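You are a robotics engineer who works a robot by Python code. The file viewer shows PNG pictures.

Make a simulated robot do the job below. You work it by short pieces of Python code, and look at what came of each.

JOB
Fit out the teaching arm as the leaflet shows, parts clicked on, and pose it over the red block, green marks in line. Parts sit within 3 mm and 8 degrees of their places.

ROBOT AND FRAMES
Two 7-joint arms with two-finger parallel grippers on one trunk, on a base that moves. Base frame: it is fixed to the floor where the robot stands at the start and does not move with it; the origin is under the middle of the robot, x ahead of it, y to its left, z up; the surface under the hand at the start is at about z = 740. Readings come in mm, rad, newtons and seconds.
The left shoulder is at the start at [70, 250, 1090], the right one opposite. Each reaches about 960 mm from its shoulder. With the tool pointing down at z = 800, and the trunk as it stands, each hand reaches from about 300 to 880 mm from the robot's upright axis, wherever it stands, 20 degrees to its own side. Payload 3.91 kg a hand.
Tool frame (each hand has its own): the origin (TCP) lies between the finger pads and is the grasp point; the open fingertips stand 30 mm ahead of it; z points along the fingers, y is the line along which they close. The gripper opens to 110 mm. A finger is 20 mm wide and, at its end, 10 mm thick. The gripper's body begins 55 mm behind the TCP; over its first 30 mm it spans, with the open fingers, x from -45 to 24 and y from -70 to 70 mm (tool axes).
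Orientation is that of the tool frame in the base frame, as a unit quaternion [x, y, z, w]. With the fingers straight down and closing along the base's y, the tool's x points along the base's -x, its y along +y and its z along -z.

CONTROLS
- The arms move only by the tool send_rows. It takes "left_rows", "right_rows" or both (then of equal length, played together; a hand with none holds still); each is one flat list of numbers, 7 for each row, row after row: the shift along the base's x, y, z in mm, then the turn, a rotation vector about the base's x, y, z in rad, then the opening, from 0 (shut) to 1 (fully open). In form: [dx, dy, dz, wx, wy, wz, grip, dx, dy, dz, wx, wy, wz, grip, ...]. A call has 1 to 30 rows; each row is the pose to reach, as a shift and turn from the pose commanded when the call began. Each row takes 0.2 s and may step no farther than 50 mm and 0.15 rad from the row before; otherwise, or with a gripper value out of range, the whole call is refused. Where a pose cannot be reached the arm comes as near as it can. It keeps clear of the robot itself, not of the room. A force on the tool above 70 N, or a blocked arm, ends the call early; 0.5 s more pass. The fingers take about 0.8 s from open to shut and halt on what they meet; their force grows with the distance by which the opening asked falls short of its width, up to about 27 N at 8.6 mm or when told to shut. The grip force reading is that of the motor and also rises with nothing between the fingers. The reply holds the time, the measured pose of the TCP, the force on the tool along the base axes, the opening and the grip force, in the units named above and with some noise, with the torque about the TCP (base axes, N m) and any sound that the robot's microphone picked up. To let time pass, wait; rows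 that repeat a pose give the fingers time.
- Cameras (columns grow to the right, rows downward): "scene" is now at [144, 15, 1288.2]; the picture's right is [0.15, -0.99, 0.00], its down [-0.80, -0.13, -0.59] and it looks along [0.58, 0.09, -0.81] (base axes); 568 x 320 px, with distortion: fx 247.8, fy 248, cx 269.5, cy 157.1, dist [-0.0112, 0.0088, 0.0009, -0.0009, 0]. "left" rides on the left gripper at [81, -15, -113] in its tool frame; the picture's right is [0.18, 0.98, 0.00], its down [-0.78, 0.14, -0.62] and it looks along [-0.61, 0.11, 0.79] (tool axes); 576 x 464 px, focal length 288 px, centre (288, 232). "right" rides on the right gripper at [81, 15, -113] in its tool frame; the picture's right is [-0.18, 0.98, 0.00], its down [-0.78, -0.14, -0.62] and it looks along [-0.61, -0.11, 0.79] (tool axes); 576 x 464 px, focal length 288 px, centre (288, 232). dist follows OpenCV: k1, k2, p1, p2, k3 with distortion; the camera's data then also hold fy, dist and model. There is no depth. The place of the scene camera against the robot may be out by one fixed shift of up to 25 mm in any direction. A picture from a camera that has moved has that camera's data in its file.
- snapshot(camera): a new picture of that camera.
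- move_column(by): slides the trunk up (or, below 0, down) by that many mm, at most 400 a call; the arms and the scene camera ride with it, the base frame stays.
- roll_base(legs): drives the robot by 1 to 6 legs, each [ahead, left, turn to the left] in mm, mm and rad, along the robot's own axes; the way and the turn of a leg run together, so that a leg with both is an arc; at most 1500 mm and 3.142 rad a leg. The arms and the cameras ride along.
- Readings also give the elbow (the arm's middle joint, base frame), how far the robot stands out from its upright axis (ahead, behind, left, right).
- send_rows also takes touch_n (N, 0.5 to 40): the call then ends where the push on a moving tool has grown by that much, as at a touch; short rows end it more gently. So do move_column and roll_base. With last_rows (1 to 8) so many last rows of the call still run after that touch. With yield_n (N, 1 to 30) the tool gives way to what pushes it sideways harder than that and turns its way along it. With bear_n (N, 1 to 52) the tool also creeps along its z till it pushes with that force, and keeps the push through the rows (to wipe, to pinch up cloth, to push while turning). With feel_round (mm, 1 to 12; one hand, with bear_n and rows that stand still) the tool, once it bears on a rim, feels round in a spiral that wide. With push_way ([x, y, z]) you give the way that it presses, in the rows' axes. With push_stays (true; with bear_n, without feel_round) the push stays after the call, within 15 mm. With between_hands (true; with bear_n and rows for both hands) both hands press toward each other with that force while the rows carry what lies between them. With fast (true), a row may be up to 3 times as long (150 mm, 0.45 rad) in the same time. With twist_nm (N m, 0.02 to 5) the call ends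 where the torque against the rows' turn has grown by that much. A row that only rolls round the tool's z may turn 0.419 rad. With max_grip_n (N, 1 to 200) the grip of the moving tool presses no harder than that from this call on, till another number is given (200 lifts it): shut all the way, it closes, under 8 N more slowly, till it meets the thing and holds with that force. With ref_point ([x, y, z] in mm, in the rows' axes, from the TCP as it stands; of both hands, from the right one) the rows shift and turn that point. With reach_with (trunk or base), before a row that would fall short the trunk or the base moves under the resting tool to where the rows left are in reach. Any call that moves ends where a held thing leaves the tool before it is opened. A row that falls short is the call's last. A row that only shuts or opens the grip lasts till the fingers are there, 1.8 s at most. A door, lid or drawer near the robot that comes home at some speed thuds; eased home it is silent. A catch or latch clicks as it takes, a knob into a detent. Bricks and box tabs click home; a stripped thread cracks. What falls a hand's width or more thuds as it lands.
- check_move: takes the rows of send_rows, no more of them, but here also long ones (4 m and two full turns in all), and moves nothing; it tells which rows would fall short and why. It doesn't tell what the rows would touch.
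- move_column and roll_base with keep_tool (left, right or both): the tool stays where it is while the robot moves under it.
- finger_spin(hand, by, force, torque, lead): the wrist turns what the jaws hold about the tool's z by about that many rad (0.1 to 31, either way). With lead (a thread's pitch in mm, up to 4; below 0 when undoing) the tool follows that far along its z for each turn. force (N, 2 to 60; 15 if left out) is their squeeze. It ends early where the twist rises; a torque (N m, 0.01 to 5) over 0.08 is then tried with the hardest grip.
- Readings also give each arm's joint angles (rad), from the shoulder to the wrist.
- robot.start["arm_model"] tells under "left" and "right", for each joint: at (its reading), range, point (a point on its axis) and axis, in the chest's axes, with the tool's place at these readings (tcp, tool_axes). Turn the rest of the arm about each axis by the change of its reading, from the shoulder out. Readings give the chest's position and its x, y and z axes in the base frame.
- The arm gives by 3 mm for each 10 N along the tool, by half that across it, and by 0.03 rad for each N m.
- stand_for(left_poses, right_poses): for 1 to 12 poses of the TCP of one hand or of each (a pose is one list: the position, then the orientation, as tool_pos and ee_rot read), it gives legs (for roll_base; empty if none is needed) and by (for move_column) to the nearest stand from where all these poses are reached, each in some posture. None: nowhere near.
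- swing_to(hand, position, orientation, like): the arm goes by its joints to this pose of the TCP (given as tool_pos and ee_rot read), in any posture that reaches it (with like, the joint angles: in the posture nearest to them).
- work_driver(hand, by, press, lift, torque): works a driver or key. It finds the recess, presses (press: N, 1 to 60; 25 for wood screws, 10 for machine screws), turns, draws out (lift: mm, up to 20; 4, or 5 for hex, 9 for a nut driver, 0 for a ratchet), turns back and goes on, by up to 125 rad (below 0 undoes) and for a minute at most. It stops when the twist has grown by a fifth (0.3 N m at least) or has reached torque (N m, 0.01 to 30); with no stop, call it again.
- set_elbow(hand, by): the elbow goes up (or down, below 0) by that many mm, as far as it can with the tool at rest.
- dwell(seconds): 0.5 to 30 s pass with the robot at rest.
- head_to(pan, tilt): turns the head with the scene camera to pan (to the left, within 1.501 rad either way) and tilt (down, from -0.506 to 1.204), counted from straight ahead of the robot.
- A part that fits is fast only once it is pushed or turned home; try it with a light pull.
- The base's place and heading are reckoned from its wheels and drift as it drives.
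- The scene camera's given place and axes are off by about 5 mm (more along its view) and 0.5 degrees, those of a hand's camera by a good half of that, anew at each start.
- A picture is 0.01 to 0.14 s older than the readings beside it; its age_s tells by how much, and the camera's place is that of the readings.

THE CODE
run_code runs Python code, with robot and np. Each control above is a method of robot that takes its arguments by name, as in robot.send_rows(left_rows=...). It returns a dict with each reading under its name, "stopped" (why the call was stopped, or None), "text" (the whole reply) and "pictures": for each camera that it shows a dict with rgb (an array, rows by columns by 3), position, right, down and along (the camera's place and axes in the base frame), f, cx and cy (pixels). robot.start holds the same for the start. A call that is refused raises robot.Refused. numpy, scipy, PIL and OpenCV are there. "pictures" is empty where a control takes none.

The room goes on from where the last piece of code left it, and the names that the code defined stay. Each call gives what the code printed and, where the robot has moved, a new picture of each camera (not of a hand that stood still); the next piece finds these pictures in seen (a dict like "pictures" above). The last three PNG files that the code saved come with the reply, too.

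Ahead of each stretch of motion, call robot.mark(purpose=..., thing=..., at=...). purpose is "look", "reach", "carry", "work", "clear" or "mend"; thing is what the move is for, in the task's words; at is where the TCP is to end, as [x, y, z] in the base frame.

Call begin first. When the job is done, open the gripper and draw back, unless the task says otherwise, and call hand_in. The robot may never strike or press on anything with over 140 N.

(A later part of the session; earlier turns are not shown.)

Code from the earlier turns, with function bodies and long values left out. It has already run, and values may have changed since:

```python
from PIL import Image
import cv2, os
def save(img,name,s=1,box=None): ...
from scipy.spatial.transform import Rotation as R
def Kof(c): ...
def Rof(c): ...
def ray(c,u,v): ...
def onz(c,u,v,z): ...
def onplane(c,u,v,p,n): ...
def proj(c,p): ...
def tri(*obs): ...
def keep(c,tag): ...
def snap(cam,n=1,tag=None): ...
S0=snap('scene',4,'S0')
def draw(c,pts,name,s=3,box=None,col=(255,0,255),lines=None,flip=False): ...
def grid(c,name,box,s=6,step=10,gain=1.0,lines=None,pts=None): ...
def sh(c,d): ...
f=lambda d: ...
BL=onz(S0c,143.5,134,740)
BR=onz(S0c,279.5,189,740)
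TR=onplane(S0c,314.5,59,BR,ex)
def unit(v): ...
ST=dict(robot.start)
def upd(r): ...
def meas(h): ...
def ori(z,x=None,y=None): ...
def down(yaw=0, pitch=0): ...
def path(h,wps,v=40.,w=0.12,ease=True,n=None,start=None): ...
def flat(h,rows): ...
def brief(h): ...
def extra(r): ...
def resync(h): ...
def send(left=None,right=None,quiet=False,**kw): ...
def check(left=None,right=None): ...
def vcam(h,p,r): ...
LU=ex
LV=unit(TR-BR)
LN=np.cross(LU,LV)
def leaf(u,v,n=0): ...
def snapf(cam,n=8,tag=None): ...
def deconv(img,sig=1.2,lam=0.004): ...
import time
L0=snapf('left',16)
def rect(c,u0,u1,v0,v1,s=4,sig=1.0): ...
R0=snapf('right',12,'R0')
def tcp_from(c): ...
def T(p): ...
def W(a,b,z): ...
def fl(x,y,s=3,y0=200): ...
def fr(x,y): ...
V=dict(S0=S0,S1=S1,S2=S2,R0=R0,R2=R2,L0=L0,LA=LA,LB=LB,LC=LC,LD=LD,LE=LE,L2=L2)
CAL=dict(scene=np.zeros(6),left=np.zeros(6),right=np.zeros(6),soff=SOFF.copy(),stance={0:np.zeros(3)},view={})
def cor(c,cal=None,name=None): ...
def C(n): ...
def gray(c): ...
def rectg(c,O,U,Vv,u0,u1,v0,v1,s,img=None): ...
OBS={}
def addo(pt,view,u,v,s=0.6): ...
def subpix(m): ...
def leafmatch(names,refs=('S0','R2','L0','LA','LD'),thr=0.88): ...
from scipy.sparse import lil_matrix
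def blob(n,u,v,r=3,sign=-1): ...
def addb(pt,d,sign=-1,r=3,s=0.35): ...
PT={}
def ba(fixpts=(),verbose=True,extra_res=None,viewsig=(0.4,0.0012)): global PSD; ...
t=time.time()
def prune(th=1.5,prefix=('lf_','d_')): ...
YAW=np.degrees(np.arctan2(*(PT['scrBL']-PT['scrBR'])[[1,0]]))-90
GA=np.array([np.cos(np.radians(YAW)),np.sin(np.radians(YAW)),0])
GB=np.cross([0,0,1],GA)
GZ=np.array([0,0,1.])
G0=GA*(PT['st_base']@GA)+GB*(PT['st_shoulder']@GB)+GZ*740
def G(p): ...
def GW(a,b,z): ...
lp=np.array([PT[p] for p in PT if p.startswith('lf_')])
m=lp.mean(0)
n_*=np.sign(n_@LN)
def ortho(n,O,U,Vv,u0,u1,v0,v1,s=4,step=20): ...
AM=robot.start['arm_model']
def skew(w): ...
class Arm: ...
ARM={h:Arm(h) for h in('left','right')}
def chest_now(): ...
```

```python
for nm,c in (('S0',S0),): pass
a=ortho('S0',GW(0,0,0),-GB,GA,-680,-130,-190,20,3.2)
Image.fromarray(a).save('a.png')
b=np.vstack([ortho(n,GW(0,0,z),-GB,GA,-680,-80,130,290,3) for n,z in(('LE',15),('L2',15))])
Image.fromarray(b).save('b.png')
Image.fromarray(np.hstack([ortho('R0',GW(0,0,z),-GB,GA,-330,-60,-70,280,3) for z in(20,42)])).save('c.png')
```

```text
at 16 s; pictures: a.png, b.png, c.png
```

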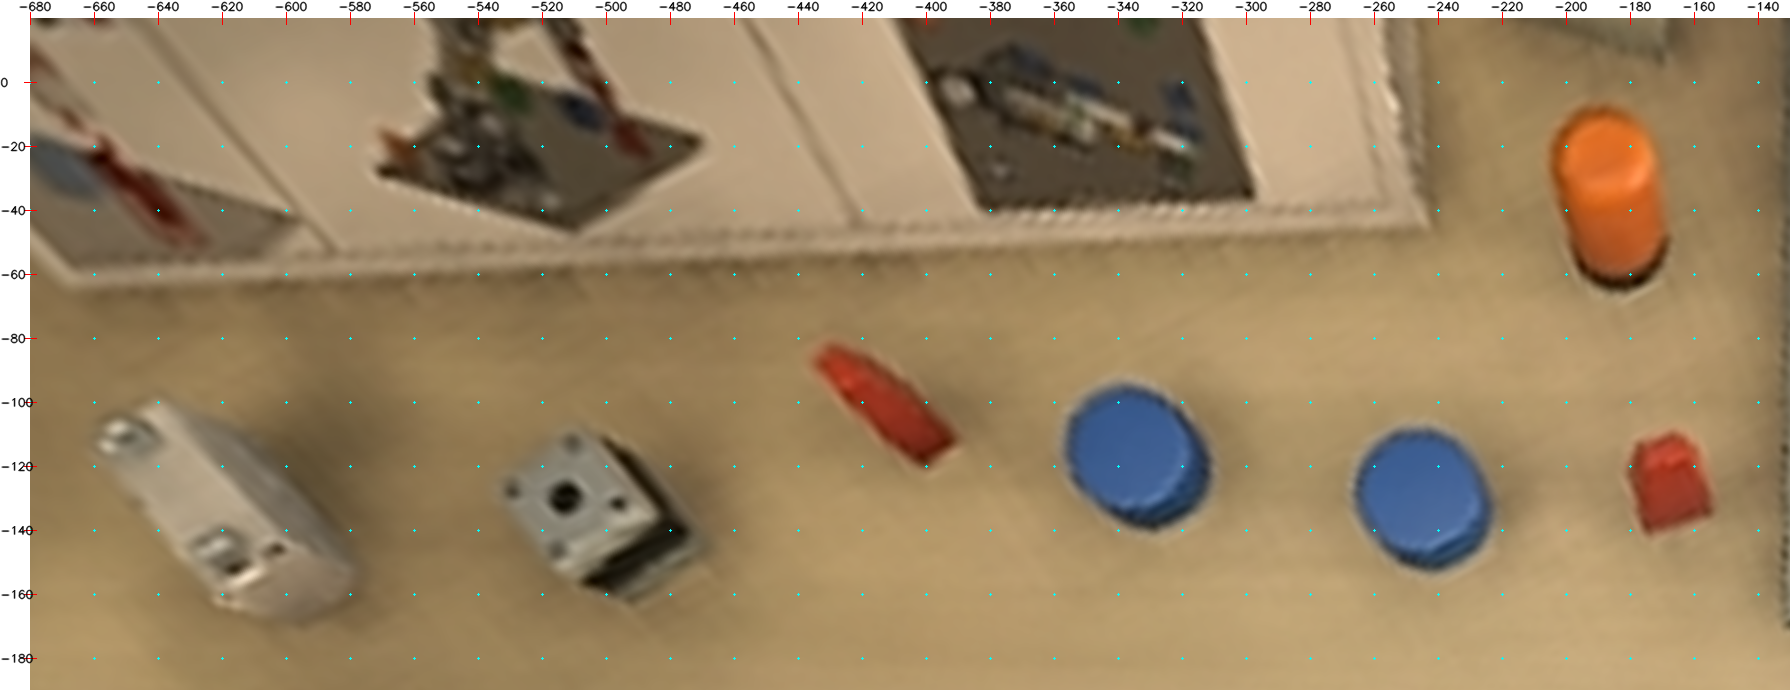

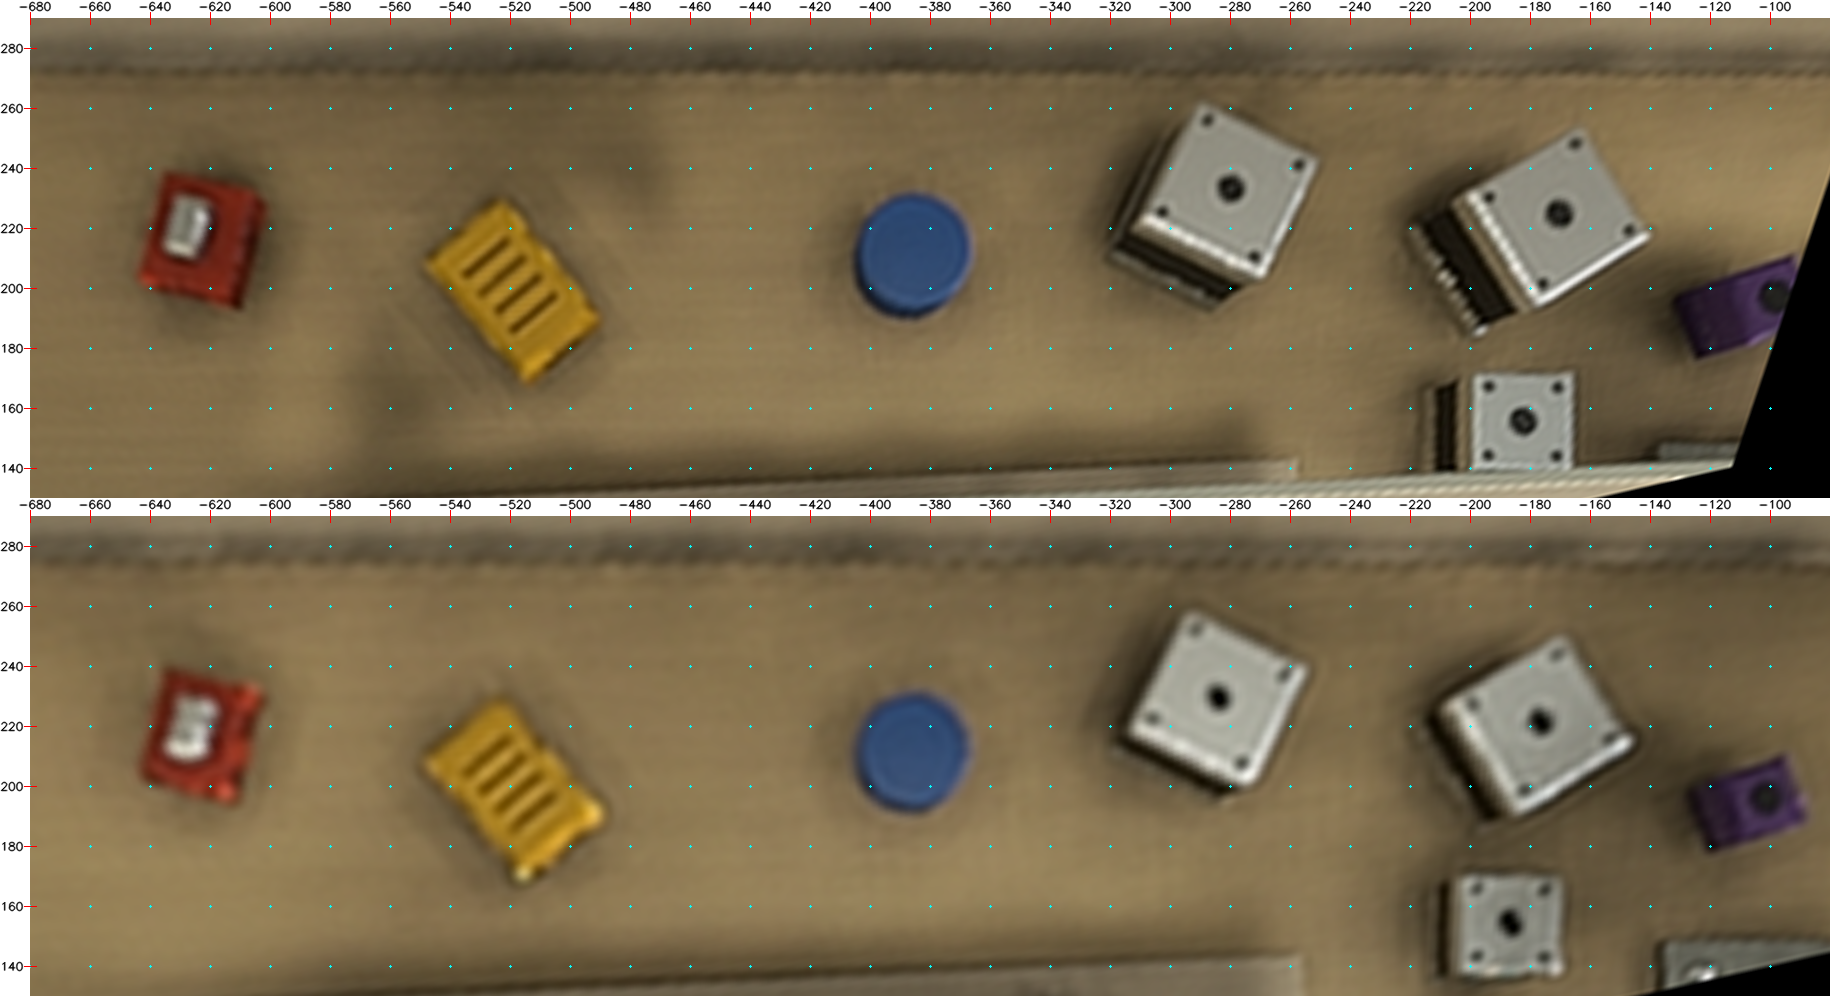

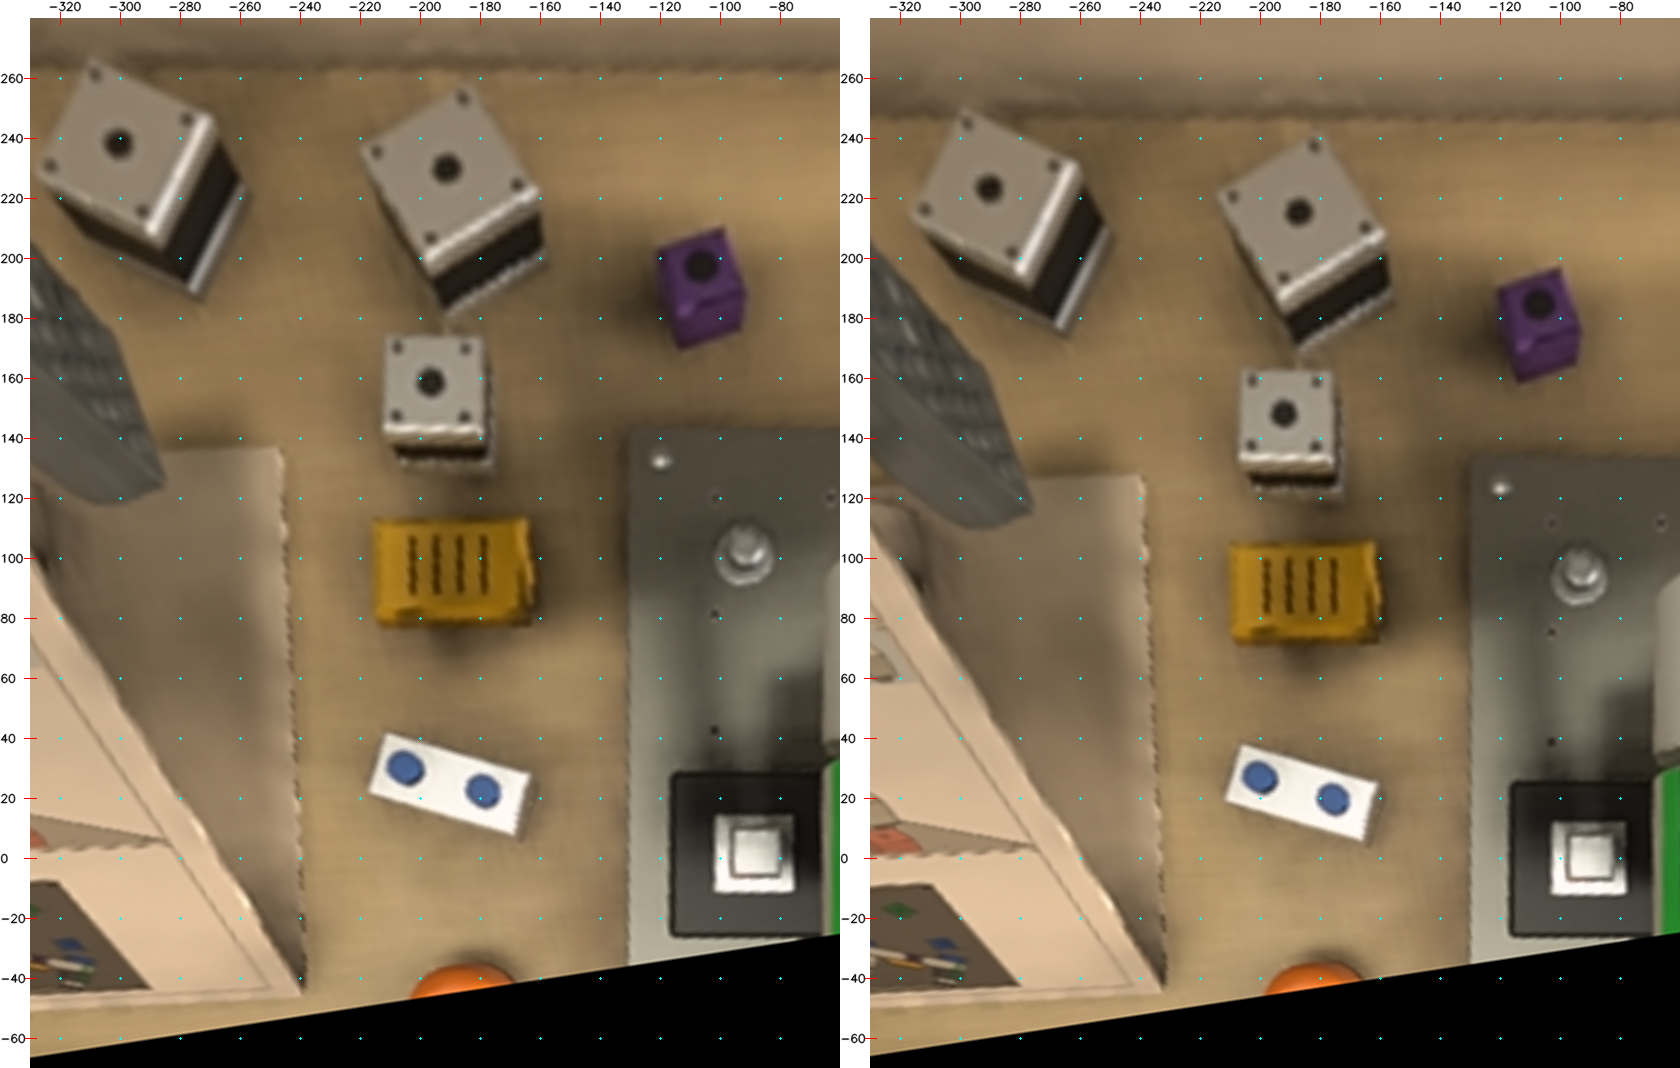

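```python
RG=R.from_euler('z',YAW,degrees=True)
def gd(yaw=0,pitch=0): return down(YAW+yaw,pitch)
def Rz(d): return R.from_euler('z',d,degrees=True)
def Rx(d): return R.from_euler('x',d,degrees=True)
def Ry(d): return R.from_euler('y',d,degrees=True)
def box(c,half,r=None): return ('box',np.array(c,float),np.array(half,float),(r or R.identity()).as_matrix())
def cyl(c,rad,hh,r=None): return ('cyl',np.array(c,float),np.array([rad,hh],float),(r or R.identity()).as_matrix())
def sdf(o,X):
    q=(X-o[1])@o[3]
    if o[0]=='box': d=np.abs(q)-o[2]
    else: d=np.stack([np.hypot(q[:,0],q[:,1])-o[2][0],np.abs(q[:,2])-o[2][1]],1)
    return np.linalg.norm(np.maximum(d,0),axis=1)+np.minimum(d.max(1),0)
# parts: size (x,y,z), origin at the middle of the underside, G frame
PART=dict(box=((20,50,30),(24,189),-16),beacon=((31,31,50),(-49,184),0),motorA=((42,42,42),(223.5,290.5),-26),motorB=((42,42,42),(215.7,187.3),32),
 small1=((32,32,34),(152.2,193.8),0),small2=((32,32,34),(-142,490),40),cover1=((32,48,16),(97,191),0),cover2=((32,48,16),(200,519),-48),
 cap1=((39,39,12),(-119,332),0),cap2=((39,39,12),(-132,243),0),cap3=((39,39,12),(212,386),0),purple=((22,22,25),(194.5,106.7),17),
 adapter=((30,36,14),(217,625),76),white=((24,60,34),(-145,605),-50),fing1=((11,20,36),(-112,402),-50),fing2=((11,20,36),(-135,166),15))
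PP={k:(np.array([*v[1],0.]),Rz(v[2])) for k,v in PART.items()}
SZ={k:np.array(v[0],float) for k,v in PART.items()}
def partobj(k,pose=None):
    p,r=pose or PP[k]; c=p+r.apply([0,0,SZ[k][2]/2])
    return cyl(c,SZ[k][0]/2,SZ[k][2]/2,r) if k.startswith(('cap','beacon')) else box(c,SZ[k]/2,r)
AX=Ry(90)
def link(p0,p1,a0,a1,rad):
    p0=np.array(p0,float);p1=np.array(p1,float);d=p1-p0;m=(p0+p1)/2;am=(a0+a1)/2
    return [box([am,*m],[(a1-a0)/2,np.linalg.norm(d)/2,rad],Rx(np.degrees(np.arctan2(d[1],d[0])))),cyl([am,*p0],rad,(a1-a0)/2,AX),cyl([am,*p1],rad,(a1-a0)/2,AX)]
lfc=G(leaf(210,150,3)); lfr=RG.inv()*R.from_matrix(np.array([LU,LV,LN]).T)
ENV=dict(table=[box([35,200,-20],[243,508,20])],table2=[box([20,-830,-10],[255,505,30])],wall=[box([383,0,300],[100,3000,1500])],
 leaflet=[box(lfc,[211,152,3],lfr),box([42,456,1.5],[94,210,1.5],Rz(2.9)),box([100,350,60],[38,6,60]),box([92,560,60],[38,6,60])],
 plate=[box([-11.5,-64,3.2],[160.5,197,3.2])],blocks=[cyl([81,-184,27],24,21),cyl([-22,-199,27],24,21),cyl([-118,-165,27],24,21)],
 base=[cyl([0,0,39],52,33),box([0,80,23],[27,36,17]),cyl([14,0,116],33,15,AX),box([14,0,94],[15,33,22])],
 upper=link((0,116),(70,240),-28,-1,26),fore=link((70,240),(-42,305),1,27,22)+[cyl([30,70,240],10,6,AX),cyl([30,-42,305],10,6,AX)],
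 wrist=[cyl([-20,-42,305],21,20,AX),cyl([-20,-42,330],19,26)])
def boxpts(lo,hi,s=8):
    ax=[np.linspace(l,h,max(2,int(np.ceil((h-l)/s))+1)) for l,h in zip(lo,hi)]
    X=np.stack(np.meshgrid(*ax,indexing='ij'),-1).reshape(-1,3)
    return X[((np.abs(X-lo)<1e-6)|(np.abs(X-hi)<1e-6)).any(1)]
def ring(z0,z1,rad): return np.array([[rad*np.cos(t),rad*np.sin(t),z] for z in np.arange(z0,z1+1,10) for t in np.arange(0,6.28,.25)])
BODY={h:np.vstack([boxpts((-45,-70,-85),(24,70,-55)),boxpts((-48,-70,-135),(36,70,-85),10),ring(-205,-135,48),boxpts((58,s*15-20,-138),(104,s*15+20,-98)),boxpts((30,s*15-12,-165),(85,s*15+12,-130),12)]) for h,s in(('left',-1),('right',1))}
def fingers(w): 
    return np.vstack([boxpts((-10,w/2,-5),(10,w/2+10,30),5)*[1,s,1] for s in(1,-1)]+[boxpts((-10,w/2,-55),(10,w/2+17,-5),6)*[1,s,1] for s in(1,-1)])
def objs(skip=()):
    O={k:v for k,v in ENV.items() if k not in skip}
    O.update({k:[partobj(k)] for k in PP if k not in skip}); return O
def clear(X,O,rad=0):
    best=(1e9,None)
    for k,v in O.items():
        for o in v:
            d=(sdf(o,X)-rad).min()
            if d<best[0]: best=(d,k)
    return round(float(best[0]),1),best[1]
def hand_clear(h,pg,rg,w,skip=()):
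    O=objs(skip)
    return clear(pg+rg.apply(BODY[h]),O),clear(pg+rg.apply(fingers(w)),O)
FRONT=Ry(-90) # part z -> -A
BACK=Ry(90)
GOAL=dict(box=([-106,81,7.5],Rz(0)),beacon=([105.7,91,7.5],Rz(0)),motorB=([0,91,41],Rz(0)),motorA=([-29,0,116],Rx(-30)*FRONT),
 cover1=([-29,35,178],Rx(60)*FRONT),cover2=([0,13,272],Rx(-30)*FRONT),small1=([-29,70,240],Rx(-30)*FRONT),small2=([-41,-42,305],FRONT),
 cap2=([30,0,116],BACK),cap1=([28,70,240],BACK),cap3=([28,-42,305],BACK),purple=([14,16,299],Rx(-30)),adapter=([-20,-42,356],Rz(-65)),white=([-20,-42,370],Rz(-65)))
GOAL={k:(np.array(v[0],float),v[1]) for k,v in GOAL.items()}
def grip(k,yaw,pitch,tipz):
    # tool pose in the part's frame; the lowest corner of the fingertips is tipz above the underside
    r=down(yaw,pitch); t=np.radians(abs(pitch))
    zc=tipz+10*np.sin(t)  # middle of the finger's end
    end=np.array([0,0,zc]); hmid=min(max((SZ[k][2]-zc)/2,0),14)/np.cos(t)
    p=end-r.apply([0,0,30])
    p[:2]+= r.apply([0,0,hmid])[:2]
    return p,r
def comp(P,g): return P[0]+P[1].apply(g[0]),P[1]*g[1]
def desc(r):
    z=r.apply([0,0,1]);x=r.apply([1,0,0]); return 'z%s x%s'%(z.round(2),x.round(2))
for k,yaws,tip in(('box',(0,90,180,-90),8),('beacon',range(-135,181,45),15),('motorB',(0,90,180,-90),10),('motorA',(0,90,180,-90),10)):
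    print(k)
    for yaw in yaws:
        for pit in(-30,-15,0,15,30,45):
            g=grip(k,yaw,pit,tip); w=(SZ[k][1] if yaw%180==0 else SZ[k][0])+16
            a=hand_clear('left',*comp(PP[k],g),w,(k,))
            if a[0][0]>10 and a[1][0]>2:
                out=[]
                for sym in((0,180) if k=='box' else(0,90,180,-90)):
                    Pg=(GOAL[k][0],GOAL[k][1]*Rz(sym)); b=hand_clear('left',*comp(Pg,g),w-6,(k,))
                    if b[0][0]>10 and b[1][0]>2: out.append((sym,b[0]))
                if out: print('  ',yaw,pit,a,out)
```

```text
box
   0 -30 ((26.9, 'leaflet'), (8.0, 'table')) [(180, (47.6, 'upper'))]
   180 30 ((14.9, 'leaflet'), (8.0, 'table')) [(180, (53.3, 'fing2'))]
beacon
   -135 -30 ((30.4, 'upper'), (15.0, 'table')) [(90, (34.9, 'fore')), (180, (45.6, 'small1')), (-90, (21.9, 'upper'))]
   -135 -15 ((29.6, 'upper'), (15.0, 'table')) [(90, (26.6, 'base')), (180, (31.7, 'fore'))]
   -90 0 ((26.6, 'leaflet'), (15.0, 'table')) [(0, (14.6, 'base')), (180, (23.2, 'fore')), (-90, (22.6, 'fore'))]
   -45 0 ((13.5, 'leaflet'), (15.0, 'table')) [(0, (23.2, 'fore')), (180, (22.8, 'fore')), (-90, (22.6, 'fore'))]
   -45 15 ((14.3, 'leaflet'), (15.0, 'table')) [(180, (25.4, 'base')), (-90, (58.9, 'fore'))]
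   -45 30 ((17.3, 'leaflet'), (15.0, 'table')) [(0, (21.7, 'upper')), (180, (27.0, 'base')), (-90, (44.4, 'motorB'))]
   -45 45 ((22.4, 'leaflet'), (15.0, 'table')) [(0, (21.2, 'box')), (180, (26.4, 'wall'))]
   0 0 ((10.3, 'leaflet'), (15.0, 'table')) [(90, (23.2, 'fore')), (180, (22.6, 'fore')), (-90, (14.6, 'base'))]
   0 15 ((33.1, 'leaflet'), (15.0, 'table')) [(180, (37.1, 'wall')), (-90, (24.8, 'fore'))]
   0 30 ((51.1, 'fing2'), (15.0, 'table')) [(180, (11.3, 'wall')), (-90, (14.2, 'leaflet'))]
   45 -15 ((16.3, 'leaflet'), (15.0, 'table')) [(0, (31.7, 'fore')), (-90, (26.6, 'base'))]
   45 0 ((36.2, 'leaflet'), (15.0, 'table')) [(90, (22.8, 'fore')), (180, (22.6, 'fore')), (-90, (23.2, 'fore'))]
   45 15 ((30.1, 'upper'), (15.0, 'table')) [(90, (25.4, 'base')), (180, (58.9, 'fore'))]
   45 30 ((30.4, 'upper'), (15.0, 'table')) [(90, (27.0, 'base')), (180, (44.4, 'motorB')), (-90, (21.7, 'upper'))]
   45 45 ((29.0, 'upper'), (15.0, 'table')) [(90, (26.4, 'wall')), (-90, (21.2, 'box'))]
   90 0 ((10.7, 'upper'), (15.0, 'table')) [(0, (23.2, 'fore')), (90, (22.6, 'fore')), (180, (14.6, 'base'))]
   135 -30 ((18.1, 'leaflet'), (15.0, 'table')) [(0, (21.9, 'upper')), (180, (34.9, 'fore')), (-90, (45.6, 'small1'))]
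   135 -15 ((14.5, 'leaflet'), (15.0, 'table')) [(180, (26.6, 'base')), (-90, (31.7, 'fore'))]
   135 0 ((13.1, 'leaflet'), (15.0, 'table')) [(0, (22.8, 'fore')), (90, (22.6, 'fore')), (180, (23.2, 'fore'))]
   180 -30 ((35.5, 'fing2'), (15.0, 'table')) [(180, (26.6, 'wall')), (-90, (15.4, 'leaflet'))]
   180 -15 ((34.6, 'leaflet'), (15.0, 'table')) [(180, (18.2, 'fore')), (-90, (31.8, 'fore'))]
   180 0 ((27.8, 'leaflet'), (15.0, 'table')) [(0, (22.6, 'fore')), (90, (14.6, 'base')), (-90, (23.2, 'fore'))]
motorB
   0 30 ((26.6, 'wall'), (10.0, 'table')) [(-90, (13.1, 'leaflet'))]
motorA
at 16 s; pictures: none, as the robot has not moved
```

```python
ORDER=['box','beacon','motorB','motorA','cover1','cover2','small1','small2','cap2','cap1','cap3','purple','adapter','white']
PP0=dict(PP)
def width(k,yaw): return SZ[k][0] if k.startswith(('cap','beacon')) else (SZ[k][1] if yaw%180==0 else SZ[k][0])
TIP=dict(box=8,beacon=15,motorB=10,motorA=10,cover1=3,cover2=3,small1=8,small2=8,cap1=2,cap2=2,cap3=2,purple=5,adapter=3,white=8)
pits=(-45,-30,-20,-10,0,10,20,30,45)
for k in ORDER:
    print('==',k,' '*6,pits)
    rd=k.startswith(('cap','beacon'))
    for nm,P_,yaws,ex_ in(('pick',PP0[k],range(-135,181,45) if rd else(-90,0,90,180),14),('fit ',GOAL[k],range(-135,181,45) if rd else(-90,0,90,180),8)):
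        for yaw in yaws:
            row=[]
            for pit in pits:
                g=grip(k,yaw,pit,TIP[k]); a=hand_clear('left',*comp(P_,g),width(k,yaw)+ex_,(k,))
                m=a[0] if a[1][0]>0.5 else (a[1][0],'F'+a[1][1]); row.append('%4d%-4s'%(m[0],m[1][:4]) if m[0]>0.5 else '    .   ')
            print(nm,'%5d'%yaw,''.join(row), desc(comp(P_,grip(k,yaw,0,0))[1]).split('x')[1])
    PP[k]=GOAL[k]
PP.update(PP0)
```

```text
88wris  91wris  94wris  86smal  74smal  57smal  32smal [ 0.  1. -0.]
fit      0   55wris  70wris  79wris  87wris  81smal  75smal  67smal  52moto  26moto [-0.  0. -1.]
fit     90   22smal  44smal  58smal  71smal  84smal  91wris  88wris  83wris  75wris [ 0. -1. -0.]
fit    180   31smal  46smal  57smal  68smal  77smal  87smal  85wris  76wris  62wris [ 0. -0.  1.]
== cap2        (-45, -30, -20, -10, 0, 10, 20, 30, 45)
pick  -135   18fing  26fing  34fing  43fing  51fing  45leaf  24leaf   4leaf    .    [0.71 0.71 0.  ]
pick   -90    3fing  22fing  33fing  44fing  54leaf  52leaf  48leaf  30fing   3fing [-0.  1.  0.]
pick   -45    9leaf  13leaf  21leaf  33leaf  44leaf  57leaf  65cap1  56cap1  40cap1 [-0.71  0.71  0.  ]
pick     0     .     24leaf  44leaf  53fing  51fing  51fing  52fing  53fing  52tabl [-1.  0.  0.]
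pick    45     .      9leaf  21leaf  35leaf  49leaf  48fing  41fing  32fing  19fing [-0.71 -0.71  0.  ]
pick    90   25cap1  38leaf  44leaf  49leaf  53leaf  55fing  43fing  28box     .    [-0. -1.  0.]
pick   135   30cap1  46cap1  57cap1  63fing  53fing  47fing  32moto  11moto    .    [ 0.71 -0.71  0.  ]
pick   180   40tabl  53fing  52fing  51fing  44leaf  18leaf    .       .       .    [ 1. -0.  0.]
fit   -135   43wall  18wall  10wall   9wall  16wall   5purp    .       .       .    [ 0.    0.71 -0.71]
fit    -90   29bloc  18wall  10wall   9wall  16wall   9wall  10wall    .       .    [0. 1. 0.]
fit    -45     .       .       .      9wall  16wall   9wall  10wall  18wall  25fore [-0.    0.71  0.71]
fit      0     .       .       .      5beac  15beac   9wall  10wall  18wall  26fore [-0.  0.  1.]
fit     45     .       .       .      9wall  16wall   9wall  10wall  18wall  44wall [-0.   -0.71  0.71]
fit     90     .       .      2beac   9wall  16wall   9wall  10wall  18wall  33bloc [ 0. -1.  0.]
fit    135   38beac  18wall  10wall   9wall  15plat    .       .       .       .    [ 0.   -0.71 -0.71]
fit    180   39fore  18wall  10wall   9wall  12tabl    .       .       .       .    [ 0. -0. -1.]
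== cap1        (-45, -30, -20, -10, 0, 10, 20, 30, 45)
pick  -135   35fing  54fing  66fing  56leaf  44leaf  29leaf   8leaf    .       .    [0.71 0.71 0.  ]
pick   -90   20leaf  30leaf  35leaf  39leaf  39leaf  36leaf  33leaf  28leaf  16fing [-0.  1.  0.]
pick   -45     .       .      6leaf  18leaf  29leaf  42leaf  41fing  34fing  29fing [-0.71  0.71  0.  ]
pick     0     .      9leaf  28leaf  43leaf  51fing  52fing  54fing  57fing  52tabl [-1.  0.  0.]
pick    45     .       .      6leaf  18leaf  31leaf  44leaf  57leaf  65tabl  26tabl [-0.71 -0.71  0.  ]
pick    90    8fing  22fing  29leaf  34leaf  38leaf  40leaf  37leaf  31fing   3fing [-0. -1.  0.]
pick   135   29fing  33fing  38fing  44fing  38leaf  17leaf    .       .       .    [ 0.71 -0.71  0.  ]
pick   180   37tabl  57fing  54fing  52fing  29leaf   3leaf    .       .       .    [ 1. -0.  0.]
fit   -135   38fore  20wall  12wall  11wall  18wall  11wall  12wall  20wall  38leaf [ 0.    0.71 -0.71]
fit    -90   31fore  20wall  12wall  11wall  18wall  11wall  12wall  18leaf    .    [0. 1. 0.]
fit    -45   35cap2  20wall  12wall  11wall  18wall  11wall  12wall  20wall  44leaf [-0.    0.71  0.71]
fit      0   24purp  20wall  12wall  11wall  18wall  11wall  12wall  20wall  46wall [-0.  0.  1.]
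fit     45   35beac  20wall  12wall  11wall  18wall  11wall  12wall  20wall  31fore [-0.   -0.71  0.71]
fit     90   35leaf  20wall  12wall  11wall  18wall  11wall  12wall  20wall  46wall [ 0. -1.  0.]
fit    135   39leaf  20wall  12wall  11wall  18wall  11wall  12wall  20wall  13cap2 [ 0.   -0.71 -0.71]
fit    180   43fore  20wall  12wall  11wall  18wall  11wall  12wall  12beac    .    [ 0. -0. -1.]
== cap3        (-45, -30, -20, -10, 0, 10, 20, 30, 45)
pick  -135     .       .       .      5leaf    .       .       .       .       .    [0.71 0.71 0.  ]
pick   -90    1wall   1wall   1wall   1wall   1wall   1wall   1wall   1wall   1wall [-0.  1.  0.]
pick   -45     .       .       .       .       .       .      3leaf   3leaf   3leaf [-0.71  0.71  0.  ]
pick     0     .       .       .       .     10leaf    .       .       .       .    [-1.  0.  0.]
pick    45     .       .       .       .       .       .       .       .       .    [-0.71 -0.71  0.  ]
pick    90    1wall   1wall   1wall   1wall   1wall   1wall   1wall   1wall   1wall [-0. -1.  0.]
pick   135   10leaf   3leaf   3leaf    .       .       .       .       .       .    [ 0.71 -0.71  0.  ]
pick   180     .       .       .       .       .       .       .       .       .    [ 1. -0.  0.]
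fit   -135   45wall  20wall  12wall  11wall  18wall  11wall  12wall  20wall  22cap1 [ 0.    0.71 -0.71]
fit    -90   45wall  20wall  12wall  11wall  18wall  11wall  12wall  20wall  43cap1 [0. 1. 0.]
fit    -45   45wall  20wall  12wall  11wall  18wall  11wall  12wall  20wall  46wall [-0.    0.71  0.71]
fit      0   39cap1  20wall  12wall  11wall  18wall  11wall  12wall  20wall  46wall [-0.  0.  1.]
fit     45   29cap1  20wall  12wall  11wall  18wall  11wall  12wall  20wall  46wall [-0.   -0.71  0.71]
fit     90   25cap1  20wall  12wall  11wall  18wall  11wall  12wall  20wall  46wall [ 0. -1.  0.]
fit    135   45wall  20wall  12wall  11wall  18wall  11wall  12wall  20wall  46wall [ 0.   -0.71 -0.71]
fit    180   45wall  20wall  12wall  11wall  18wall  11wall  12wall  20wall  14cap2 [ 0. -0. -1.]
== purple        (-45, -30, -20, -10, 0, 10, 20, 30, 45)
pick   -90     .       .       .       .      7wall  12wall  16wall  21wall  26leaf [-0.29  0.96  0.  ]
pick     0     .       .       .       .     22wall  38wall  21cap2   7cap2    .    [-0.96 -0.29  0.  ]
pick    90   32wall  26wall  22wall  16wall  11wall   3wall    .       .       .    [ 0.29 -0.96  0.  ]
pick   180     .      3beac  16beac   8wall    .       .       .       .       .    [0.96 0.29 0.  ]
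fit    -90   20wris  34wris  43wris  53wris  62wris  75wris  81uppe  71uppe  53uppe [-0.    0.87 -0.5 ]
fit      0   73cap3  78wris  73wris  67wris  60wris  56wris  51wris  45wris  36wris [-1.  0.  0.]
fit     90   39uppe  59uppe  71uppe  82uppe  71wris  62wris  52wris  41wris  26wris [-0.   -0.87  0.5 ]
fit    180   35wris  44wris  50wris  55wris  60wris  67wris  73wris  78wris  74cap3 [ 1. -0.  0.]
== adapter        (-45, -30, -20, -10, 0, 10, 20, 30, 45)
pick   -90     .       .       .       .      2wall  16leaf   8leaf   8leaf   2leaf [-0.97  0.24  0.  ]
pick     0     .       .       .       .       .       .       .       .       .    [-0.24 -0.97  0.  ]
pick    90    2leaf   8leaf   3wall    .       .       .       .       .       .    [ 0.97 -0.24  0.  ]
pick   180     .       .       .       .       .       .       .       .       .    [0.24 0.97 0.  ]
fit    -90   77wris  81wris  84wris  86wris  88wris  86wris  84wris  81wris  77wris [0.91 0.42 0.  ]
fit      0   77wris  81wris  84wris  86wris  88wris  86wris  84wris  81wris  77wris [-0.42  0.91  0.  ]
fit     90   72purp  81wris  84wris  86wris  88wris  86wris  84wris  81wris  77wris [-0.91 -0.42  0.  ]
fit    180   77wris  81wris  84wris  86wris  88wris  86wris  84wris  81wris  77wris [ 0.42 -0.91  0.  ]
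== white        (-45, -30, -20, -10, 0, 10, 20, 30, 45)
pick   -90   43tabl  64tabl  75tabl  72leaf  60leaf  41leaf  29leaf  20leaf    .    [0.77 0.64 0.  ]
pick     0     .     12leaf  22leaf  32leaf  42leaf  53leaf  63leaf  72leaf  49tabl [-0.64  0.77  0.  ]
pick    90     .     10leaf  22leaf  34leaf  46leaf  59leaf  72leaf  74tabl  45tabl [-0.77 -0.64  0.  ]
pick   180   43tabl  64tabl  70leaf  62leaf  53leaf  37leaf  19leaf   2leaf    .    [ 0.64 -0.77  0.  ]
fit    -90   76adap  84adap  88adap  91adap  93adap  91adap  88adap  84adap  76adap [0.91 0.42 0.  ]
fit      0   78adap  85adap  89adap  91adap  93adap  91adap  89adap  85adap  78adap [-0.42  0.91  0.  ]
fit     90   76adap  84adap  88adap  91adap  93adap  91adap  88adap  84adap  76adap [-0.91 -0.42  0.  ]
fit    180   78adap  85adap  89adap  91adap  93adap  91adap  89adap  85adap  78adap [ 0.42 -0.91  0.  ]
at 16 s; pictures: none, as the robot has not moved
```

```python
for uv in((223.5,27),(223,19),(343,51),(342,44)):
    print([G(onz(C('L2'),*uv,z)).round(0) for z in(743,800,860)])
grid(R0,'a.png',(380,120,480,220),8,gain=1.5)
def rod(p0,p1,rad):
    p0=np.array(p0,float);p1=np.array(p1,float);d=p1-p0
    return cyl((p0+p1)/2,rad,np.linalg.norm(d)/2,ori(d,x=[0,1,0]))
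ENV['leaflet']=ENV['leaflet'][:2]+[rod([128,330,0],[55,330,180],7),rod([116,583,0],[43,583,180],7)]
def table(ks):
  PP.update(PP0)
  for k in ORDER:
    if k in ks:
        print('==',k,' '*6,pits)
        rd=k.startswith(('cap','beacon'))
        for nm,P_,yaws,ex_ in(('pick',PP0[k],range(-135,181,45) if rd else(-90,0,90,180),14),('fit ',GOAL[k],range(-135,181,45) if rd else(-90,0,90,180),8)):
            for yaw in yaws:
                row=[]
                for pit in pits:
                    g=grip(k,yaw,pit,TIP[k]); a=hand_clear('left',*comp(P_,g),width(k,yaw)+ex_,(k,))
                    m=a[0] if a[1][0]>0.5 else (a[1][0],'F'+a[1][1]); row.append('%4d%-4s'%(m[0],m[1][:4]) if m[0]>0.5 else '    .   ')
                print(nm,'%5d'%yaw,''.join(row), comp(P_,grip(k,yaw,0,0))[1].apply([1,0,0]).round(1))
    PP[k]=GOAL[k]
  PP.update(PP0)
table(['box','motorB','motorA','cover1','cover2','small1','small2'])
```

```text
[array([130., 340.,   3.]), array([125., 349.,  60.]), array([120., 359., 120.])]
[array([117., 338.,   3.]), array([113., 347.,  60.]), array([110., 357., 120.])]
[array([116., 589.,   3.]), array([112., 579.,  60.]), array([109., 568., 120.])]
[array([104., 583.,   3.]), array([102., 573.,  60.]), array([ 99., 562., 120.])]
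== box        (-45, -30, -20, -10, 0, 10, 20, 30, 45)
pick   -90     .       .       .       .       .       .       .       .       .    [0.3 1.  0. ]
pick     0   19smal  26leaf   3leaf    .       .       .       .       .       .    [-1.   0.3  0. ]
pick    90     .       .       .       .      4leaf   6uppe    .       .       .    [-0.3 -1.   0. ]
pick   180     .       .       .       .       .       .       .     14leaf   2moto [ 1.  -0.3  0. ]
fit    -90     .       .      8uppe   8uppe   8uppe   8uppe  16uppe  41uppe  23beac [-0.  1.  0.]
fit      0     .       .       .       .     30uppe  43base  56base  53fing  47fing [-1.  0.  0.]
fit     90    3beac  24beac  27uppe   8uppe   8uppe   8uppe   8uppe   8uppe    .    [-0. -1.  0.]
fit    180   47fing  47uppe  23uppe   2uppe   0uppe    .       .       .       .    [ 1. -0.  0.]
== motorB        (-45, -30, -20, -10, 0, 10, 20, 30, 45)
pick   -90     .       .       .       .       .       .       .      5wall    .    [-0.5  0.8  0. ]
pick     0     .       .       .       .       .      3wall  14wall  16beac    .    [-0.8 -0.5  0. ]
pick    90    3moto  15wall   6wall    .       .       .       .       .       .    [ 0.5 -0.8  0. ]
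pick   180   13smal  32smal  14wall    .       .       .       .       .       .    [0.8 0.5 0. ]
fit    -90     .       .       .       .       .       .      4uppe  13leaf    .    [-0.  1.  0.]
fit      0     .       .       .       .       .       .       .       .       .    [-1.  0.  0.]
fit     90    5uppe    .       .       .       .       .       .       .       .    [-0. -1.  0.]
fit    180     .       .       .       .       .       .       .       .       .    [ 1. -0.  0.]
== motorA        (-45, -30, -20, -10, 0, 10, 20, 30, 45)
pick   -90   10wall   2wall    .       .       .       .       .       .       .    [0.4 0.9 0. ]
pick     0     .       .       .       .       .       .       .       .       .    [-0.9  0.4  0. ]
pick    90     .       .       .       .       .       .       .       .      3wall [-0.4 -0.9  0. ]
pick   180     .     13wall    .       .       .       .       .       .       .    [ 0.9 -0.4  0. ]
fit    -90   59bloc  55plat  49plat  40plat  27plat  16plat   4plat    .       .    [-0.   0.9 -0.5]
fit      0   46uppe  57box   47box   36box   17plat    .       .       .       .    [-0.  -0.5 -0.9]
fit     90     .       .      2plat  14plat  25plat  33plat  39plat  46plat  56plat [-0.  -0.9  0.5]
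fit    180     .       .       .     14plat  19box   25box   35box   46box   35uppe [0.  0.5 0.9]
== cover1        (-45, -30, -20, -10, 0, 10, 20, 30, 45)
pick   -90     .      5beac   7moto    .      2leaf    .       .       .       .    [-0.  1.  0.]
pick     0     .     26smal  35beac  25leaf   8leaf    .       .       .       .    [-1.  0.  0.]
pick    90     .       .       .       .      7leaf  27leaf  21moto   8moto   5beac [-0. -1.  0.]
pick   180     .       .       .       .       .     19leaf  32wall  14wall    .    [ 1. -0.  0.]
fit    -90     .     17moto  28moto  38moto  46moto  57moto  69moto  70uppe  54uppe [-0.   0.5  0.9]
fit      0   34wris  44moto  44moto  44moto  46moto  44moto  39fing  25fing  17box  [-0.   0.9 -0.5]
fit     90   39uppe  60uppe  71wris  64moto  52moto  44moto  36moto  20plat    .    [ 0.  -0.5 -0.9]
fit    180   16box   29box   40box   44moto  46moto  44moto  44moto  44moto  31wris [ 0.  -0.9  0.5]
== cover2        (-45, -30, -20, -10, 0, 10, 20, 30, 45)
pick   -90     .     11leaf  25leaf  19wall   2wall    .       .       .       .    [0.7 0.7 0. ]
pick     0     .       .       .       .       .     10wall   6leaf   2leaf    .    [-0.7  0.7  0. ]
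pick    90     .       .       .       .       .     13wall  25wall  11leaf    .    [-0.7 -0.7  0. ]
pick   180     .      9leaf  19wall   2wall    .       .       .       .       .    [ 0.7 -0.7  0. ]
fit    -90     .     19wris  30wris  40wris  48wris  41cove  33cove  24cove   8cove [-0.   0.9 -0.5]
fit      0   30wris  36wris    .       .       .       .     33cove  24cove    .    [-0.  -0.5 -0.9]
fit     90    1cove  14cove  25cove  35cove  43cove  44wris  38wris  29wris  13wris [-0.  -0.9  0.5]
fit    180     .     14cove  25cove    .       .       .       .     36wris  30wris [0.  0.5 0.9]
== small1        (-45, -30, -20, -10, 0, 10, 20, 30, 45)
pick   -90     .     13beac  27beac  41beac  30leaf  15leaf  15leaf  12leaf    .    [-0.  1.  0.]
pick     0     .       .      9wall  45wall  32leaf  13leaf   7leaf   6leaf   1leaf [-1.  0.  0.]
pick    90     .     12leaf  15leaf  15leaf  25leaf  39leaf  47beac  34beac  13beac [-0. -1.  0.]
pick   180     .      2leaf   7leaf  13leaf  26wall   1wall    .       .       .    [ 1. -0.  0.]
fit    -90   41wris  62wris  70moto  71moto  72moto  71moto  69moto  68moto  65cove [-0.   0.9 -0.5]
fit      0   71uppe  81uppe  86uppe  89cove  80cove  74cove  54moto  29moto    .    [-0.  -0.5 -0.9]
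fit     90   65cove  68moto  69moto  71moto  72moto  71moto  70moto  60wris  21wris [-0.  -0.9  0.5]
fit    180   25moto  48cove  59cove  69cove  77cove  86cove  86uppe  81uppe  72uppe [0.  0.5 0.9]
== small2        (-45, -30, -20, -10, 0, 10, 20, 30, 45)
pick   -90     .     14leaf  24leaf  34leaf  44leaf  55leaf  57whit  45whit  26whit [-0.6  0.8  0. ]
pick     0     .     13leaf  25leaf  37leaf  49leaf  54fing  48fing  42fing  34fing [-0.8 -0.6  0. ]
pick    90    9whit  30whit  43whit  55whit  55leaf  39leaf  21leaf   4leaf    .    [ 0.6 -0.8  0. ]
pick   180   34fing  41fing  47fing  52fing  58fing  40leaf  20leaf   1leaf    .    [0.8 0.6 0. ]
fit    -90   74wris  83wris  88wris  91wris  94wris  86smal  74smal  57smal  32smal [ 0.  1. -0.]
fit      0   55wris  70wris  79wris  87wris  81smal  75smal  67smal  52moto  26moto [-0.  0. -1.]
fit     90   22smal  44smal  58smal  71smal  84smal  91wris  88wris  83wris  75wris [ 0. -1. -0.]
fit    180   31smal  46smal  57smal  68smal  77smal  87smal  85wris  76wris  62wris [ 0. -0.  1.]
at 16 s; pictures: a.png
```

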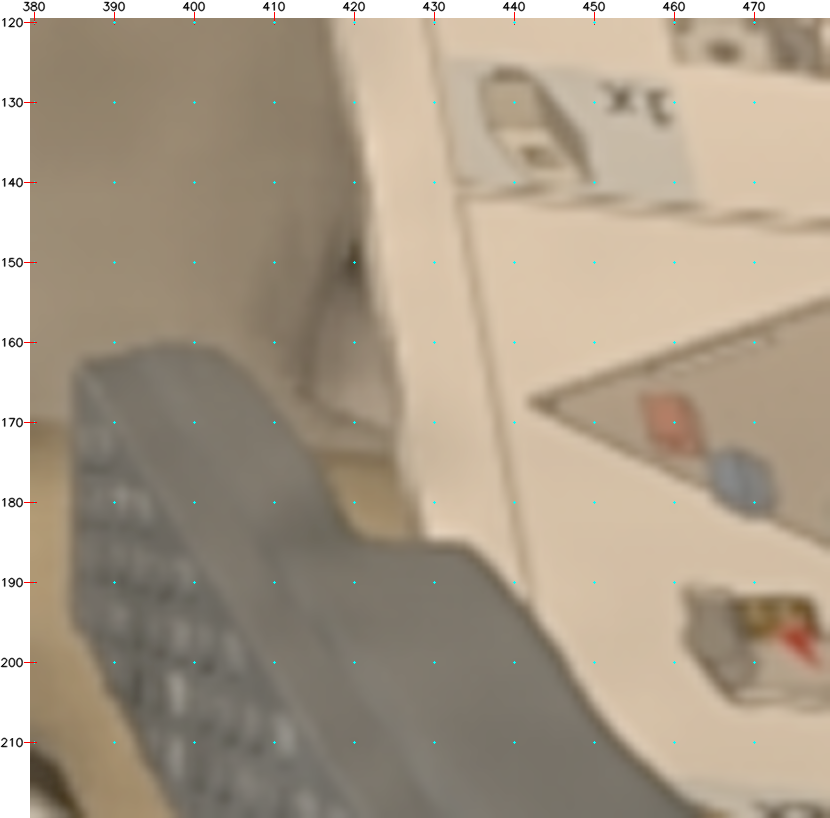

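```python
def tool_ortho(n,tcp,x,axis='yz'):
    p,r=tcp; M=r.as_matrix()
    return ortho(n,p+M[:,0]*x,-M[:,1],-M[:,2],-100,100,-50,230,3)
tR0=tcp_from(R0); tL0=tcp_from(L0)
Image.fromarray(np.hstack([tool_ortho('S0',tR0,24),tool_ortho('S1',tR0,24),tool_ortho('S0',tL0,24)])).save('a.png')
def wire(lo,hi):
    c=[np.array([x,y,z]) for x in(lo[0],hi[0]) for y in(lo[1],hi[1]) for z in(lo[2],hi[2])]
    return [(c[i],c[j]) for i in range(8) for j in range(i) if bin(i^j).count('1')==1]
def tf(lines,p,r): return [(p+r.apply(a),p+r.apply(b)) for a,b in lines]
gl=wire((-45,-70,-85),(24,70,-55))+wire((-48,-70,-135),(36,70,-85))+wire((58,-5,-138),(104,35,-98))+wire((-10,55,-5),(10,65,30))+wire((-10,-65,-5),(10,-55,30))
grid(C('S1'),'b.png',(85,0,230,150),7,lines=tf(gl,*tR0))
grid(C('R0'),'c.png',(0,140,576,464),3,20,lines=tf(gl[:24]+gl[36:],*tR0))
```

```text
at 16 s; pictures: a.png, b.png, c.png
```

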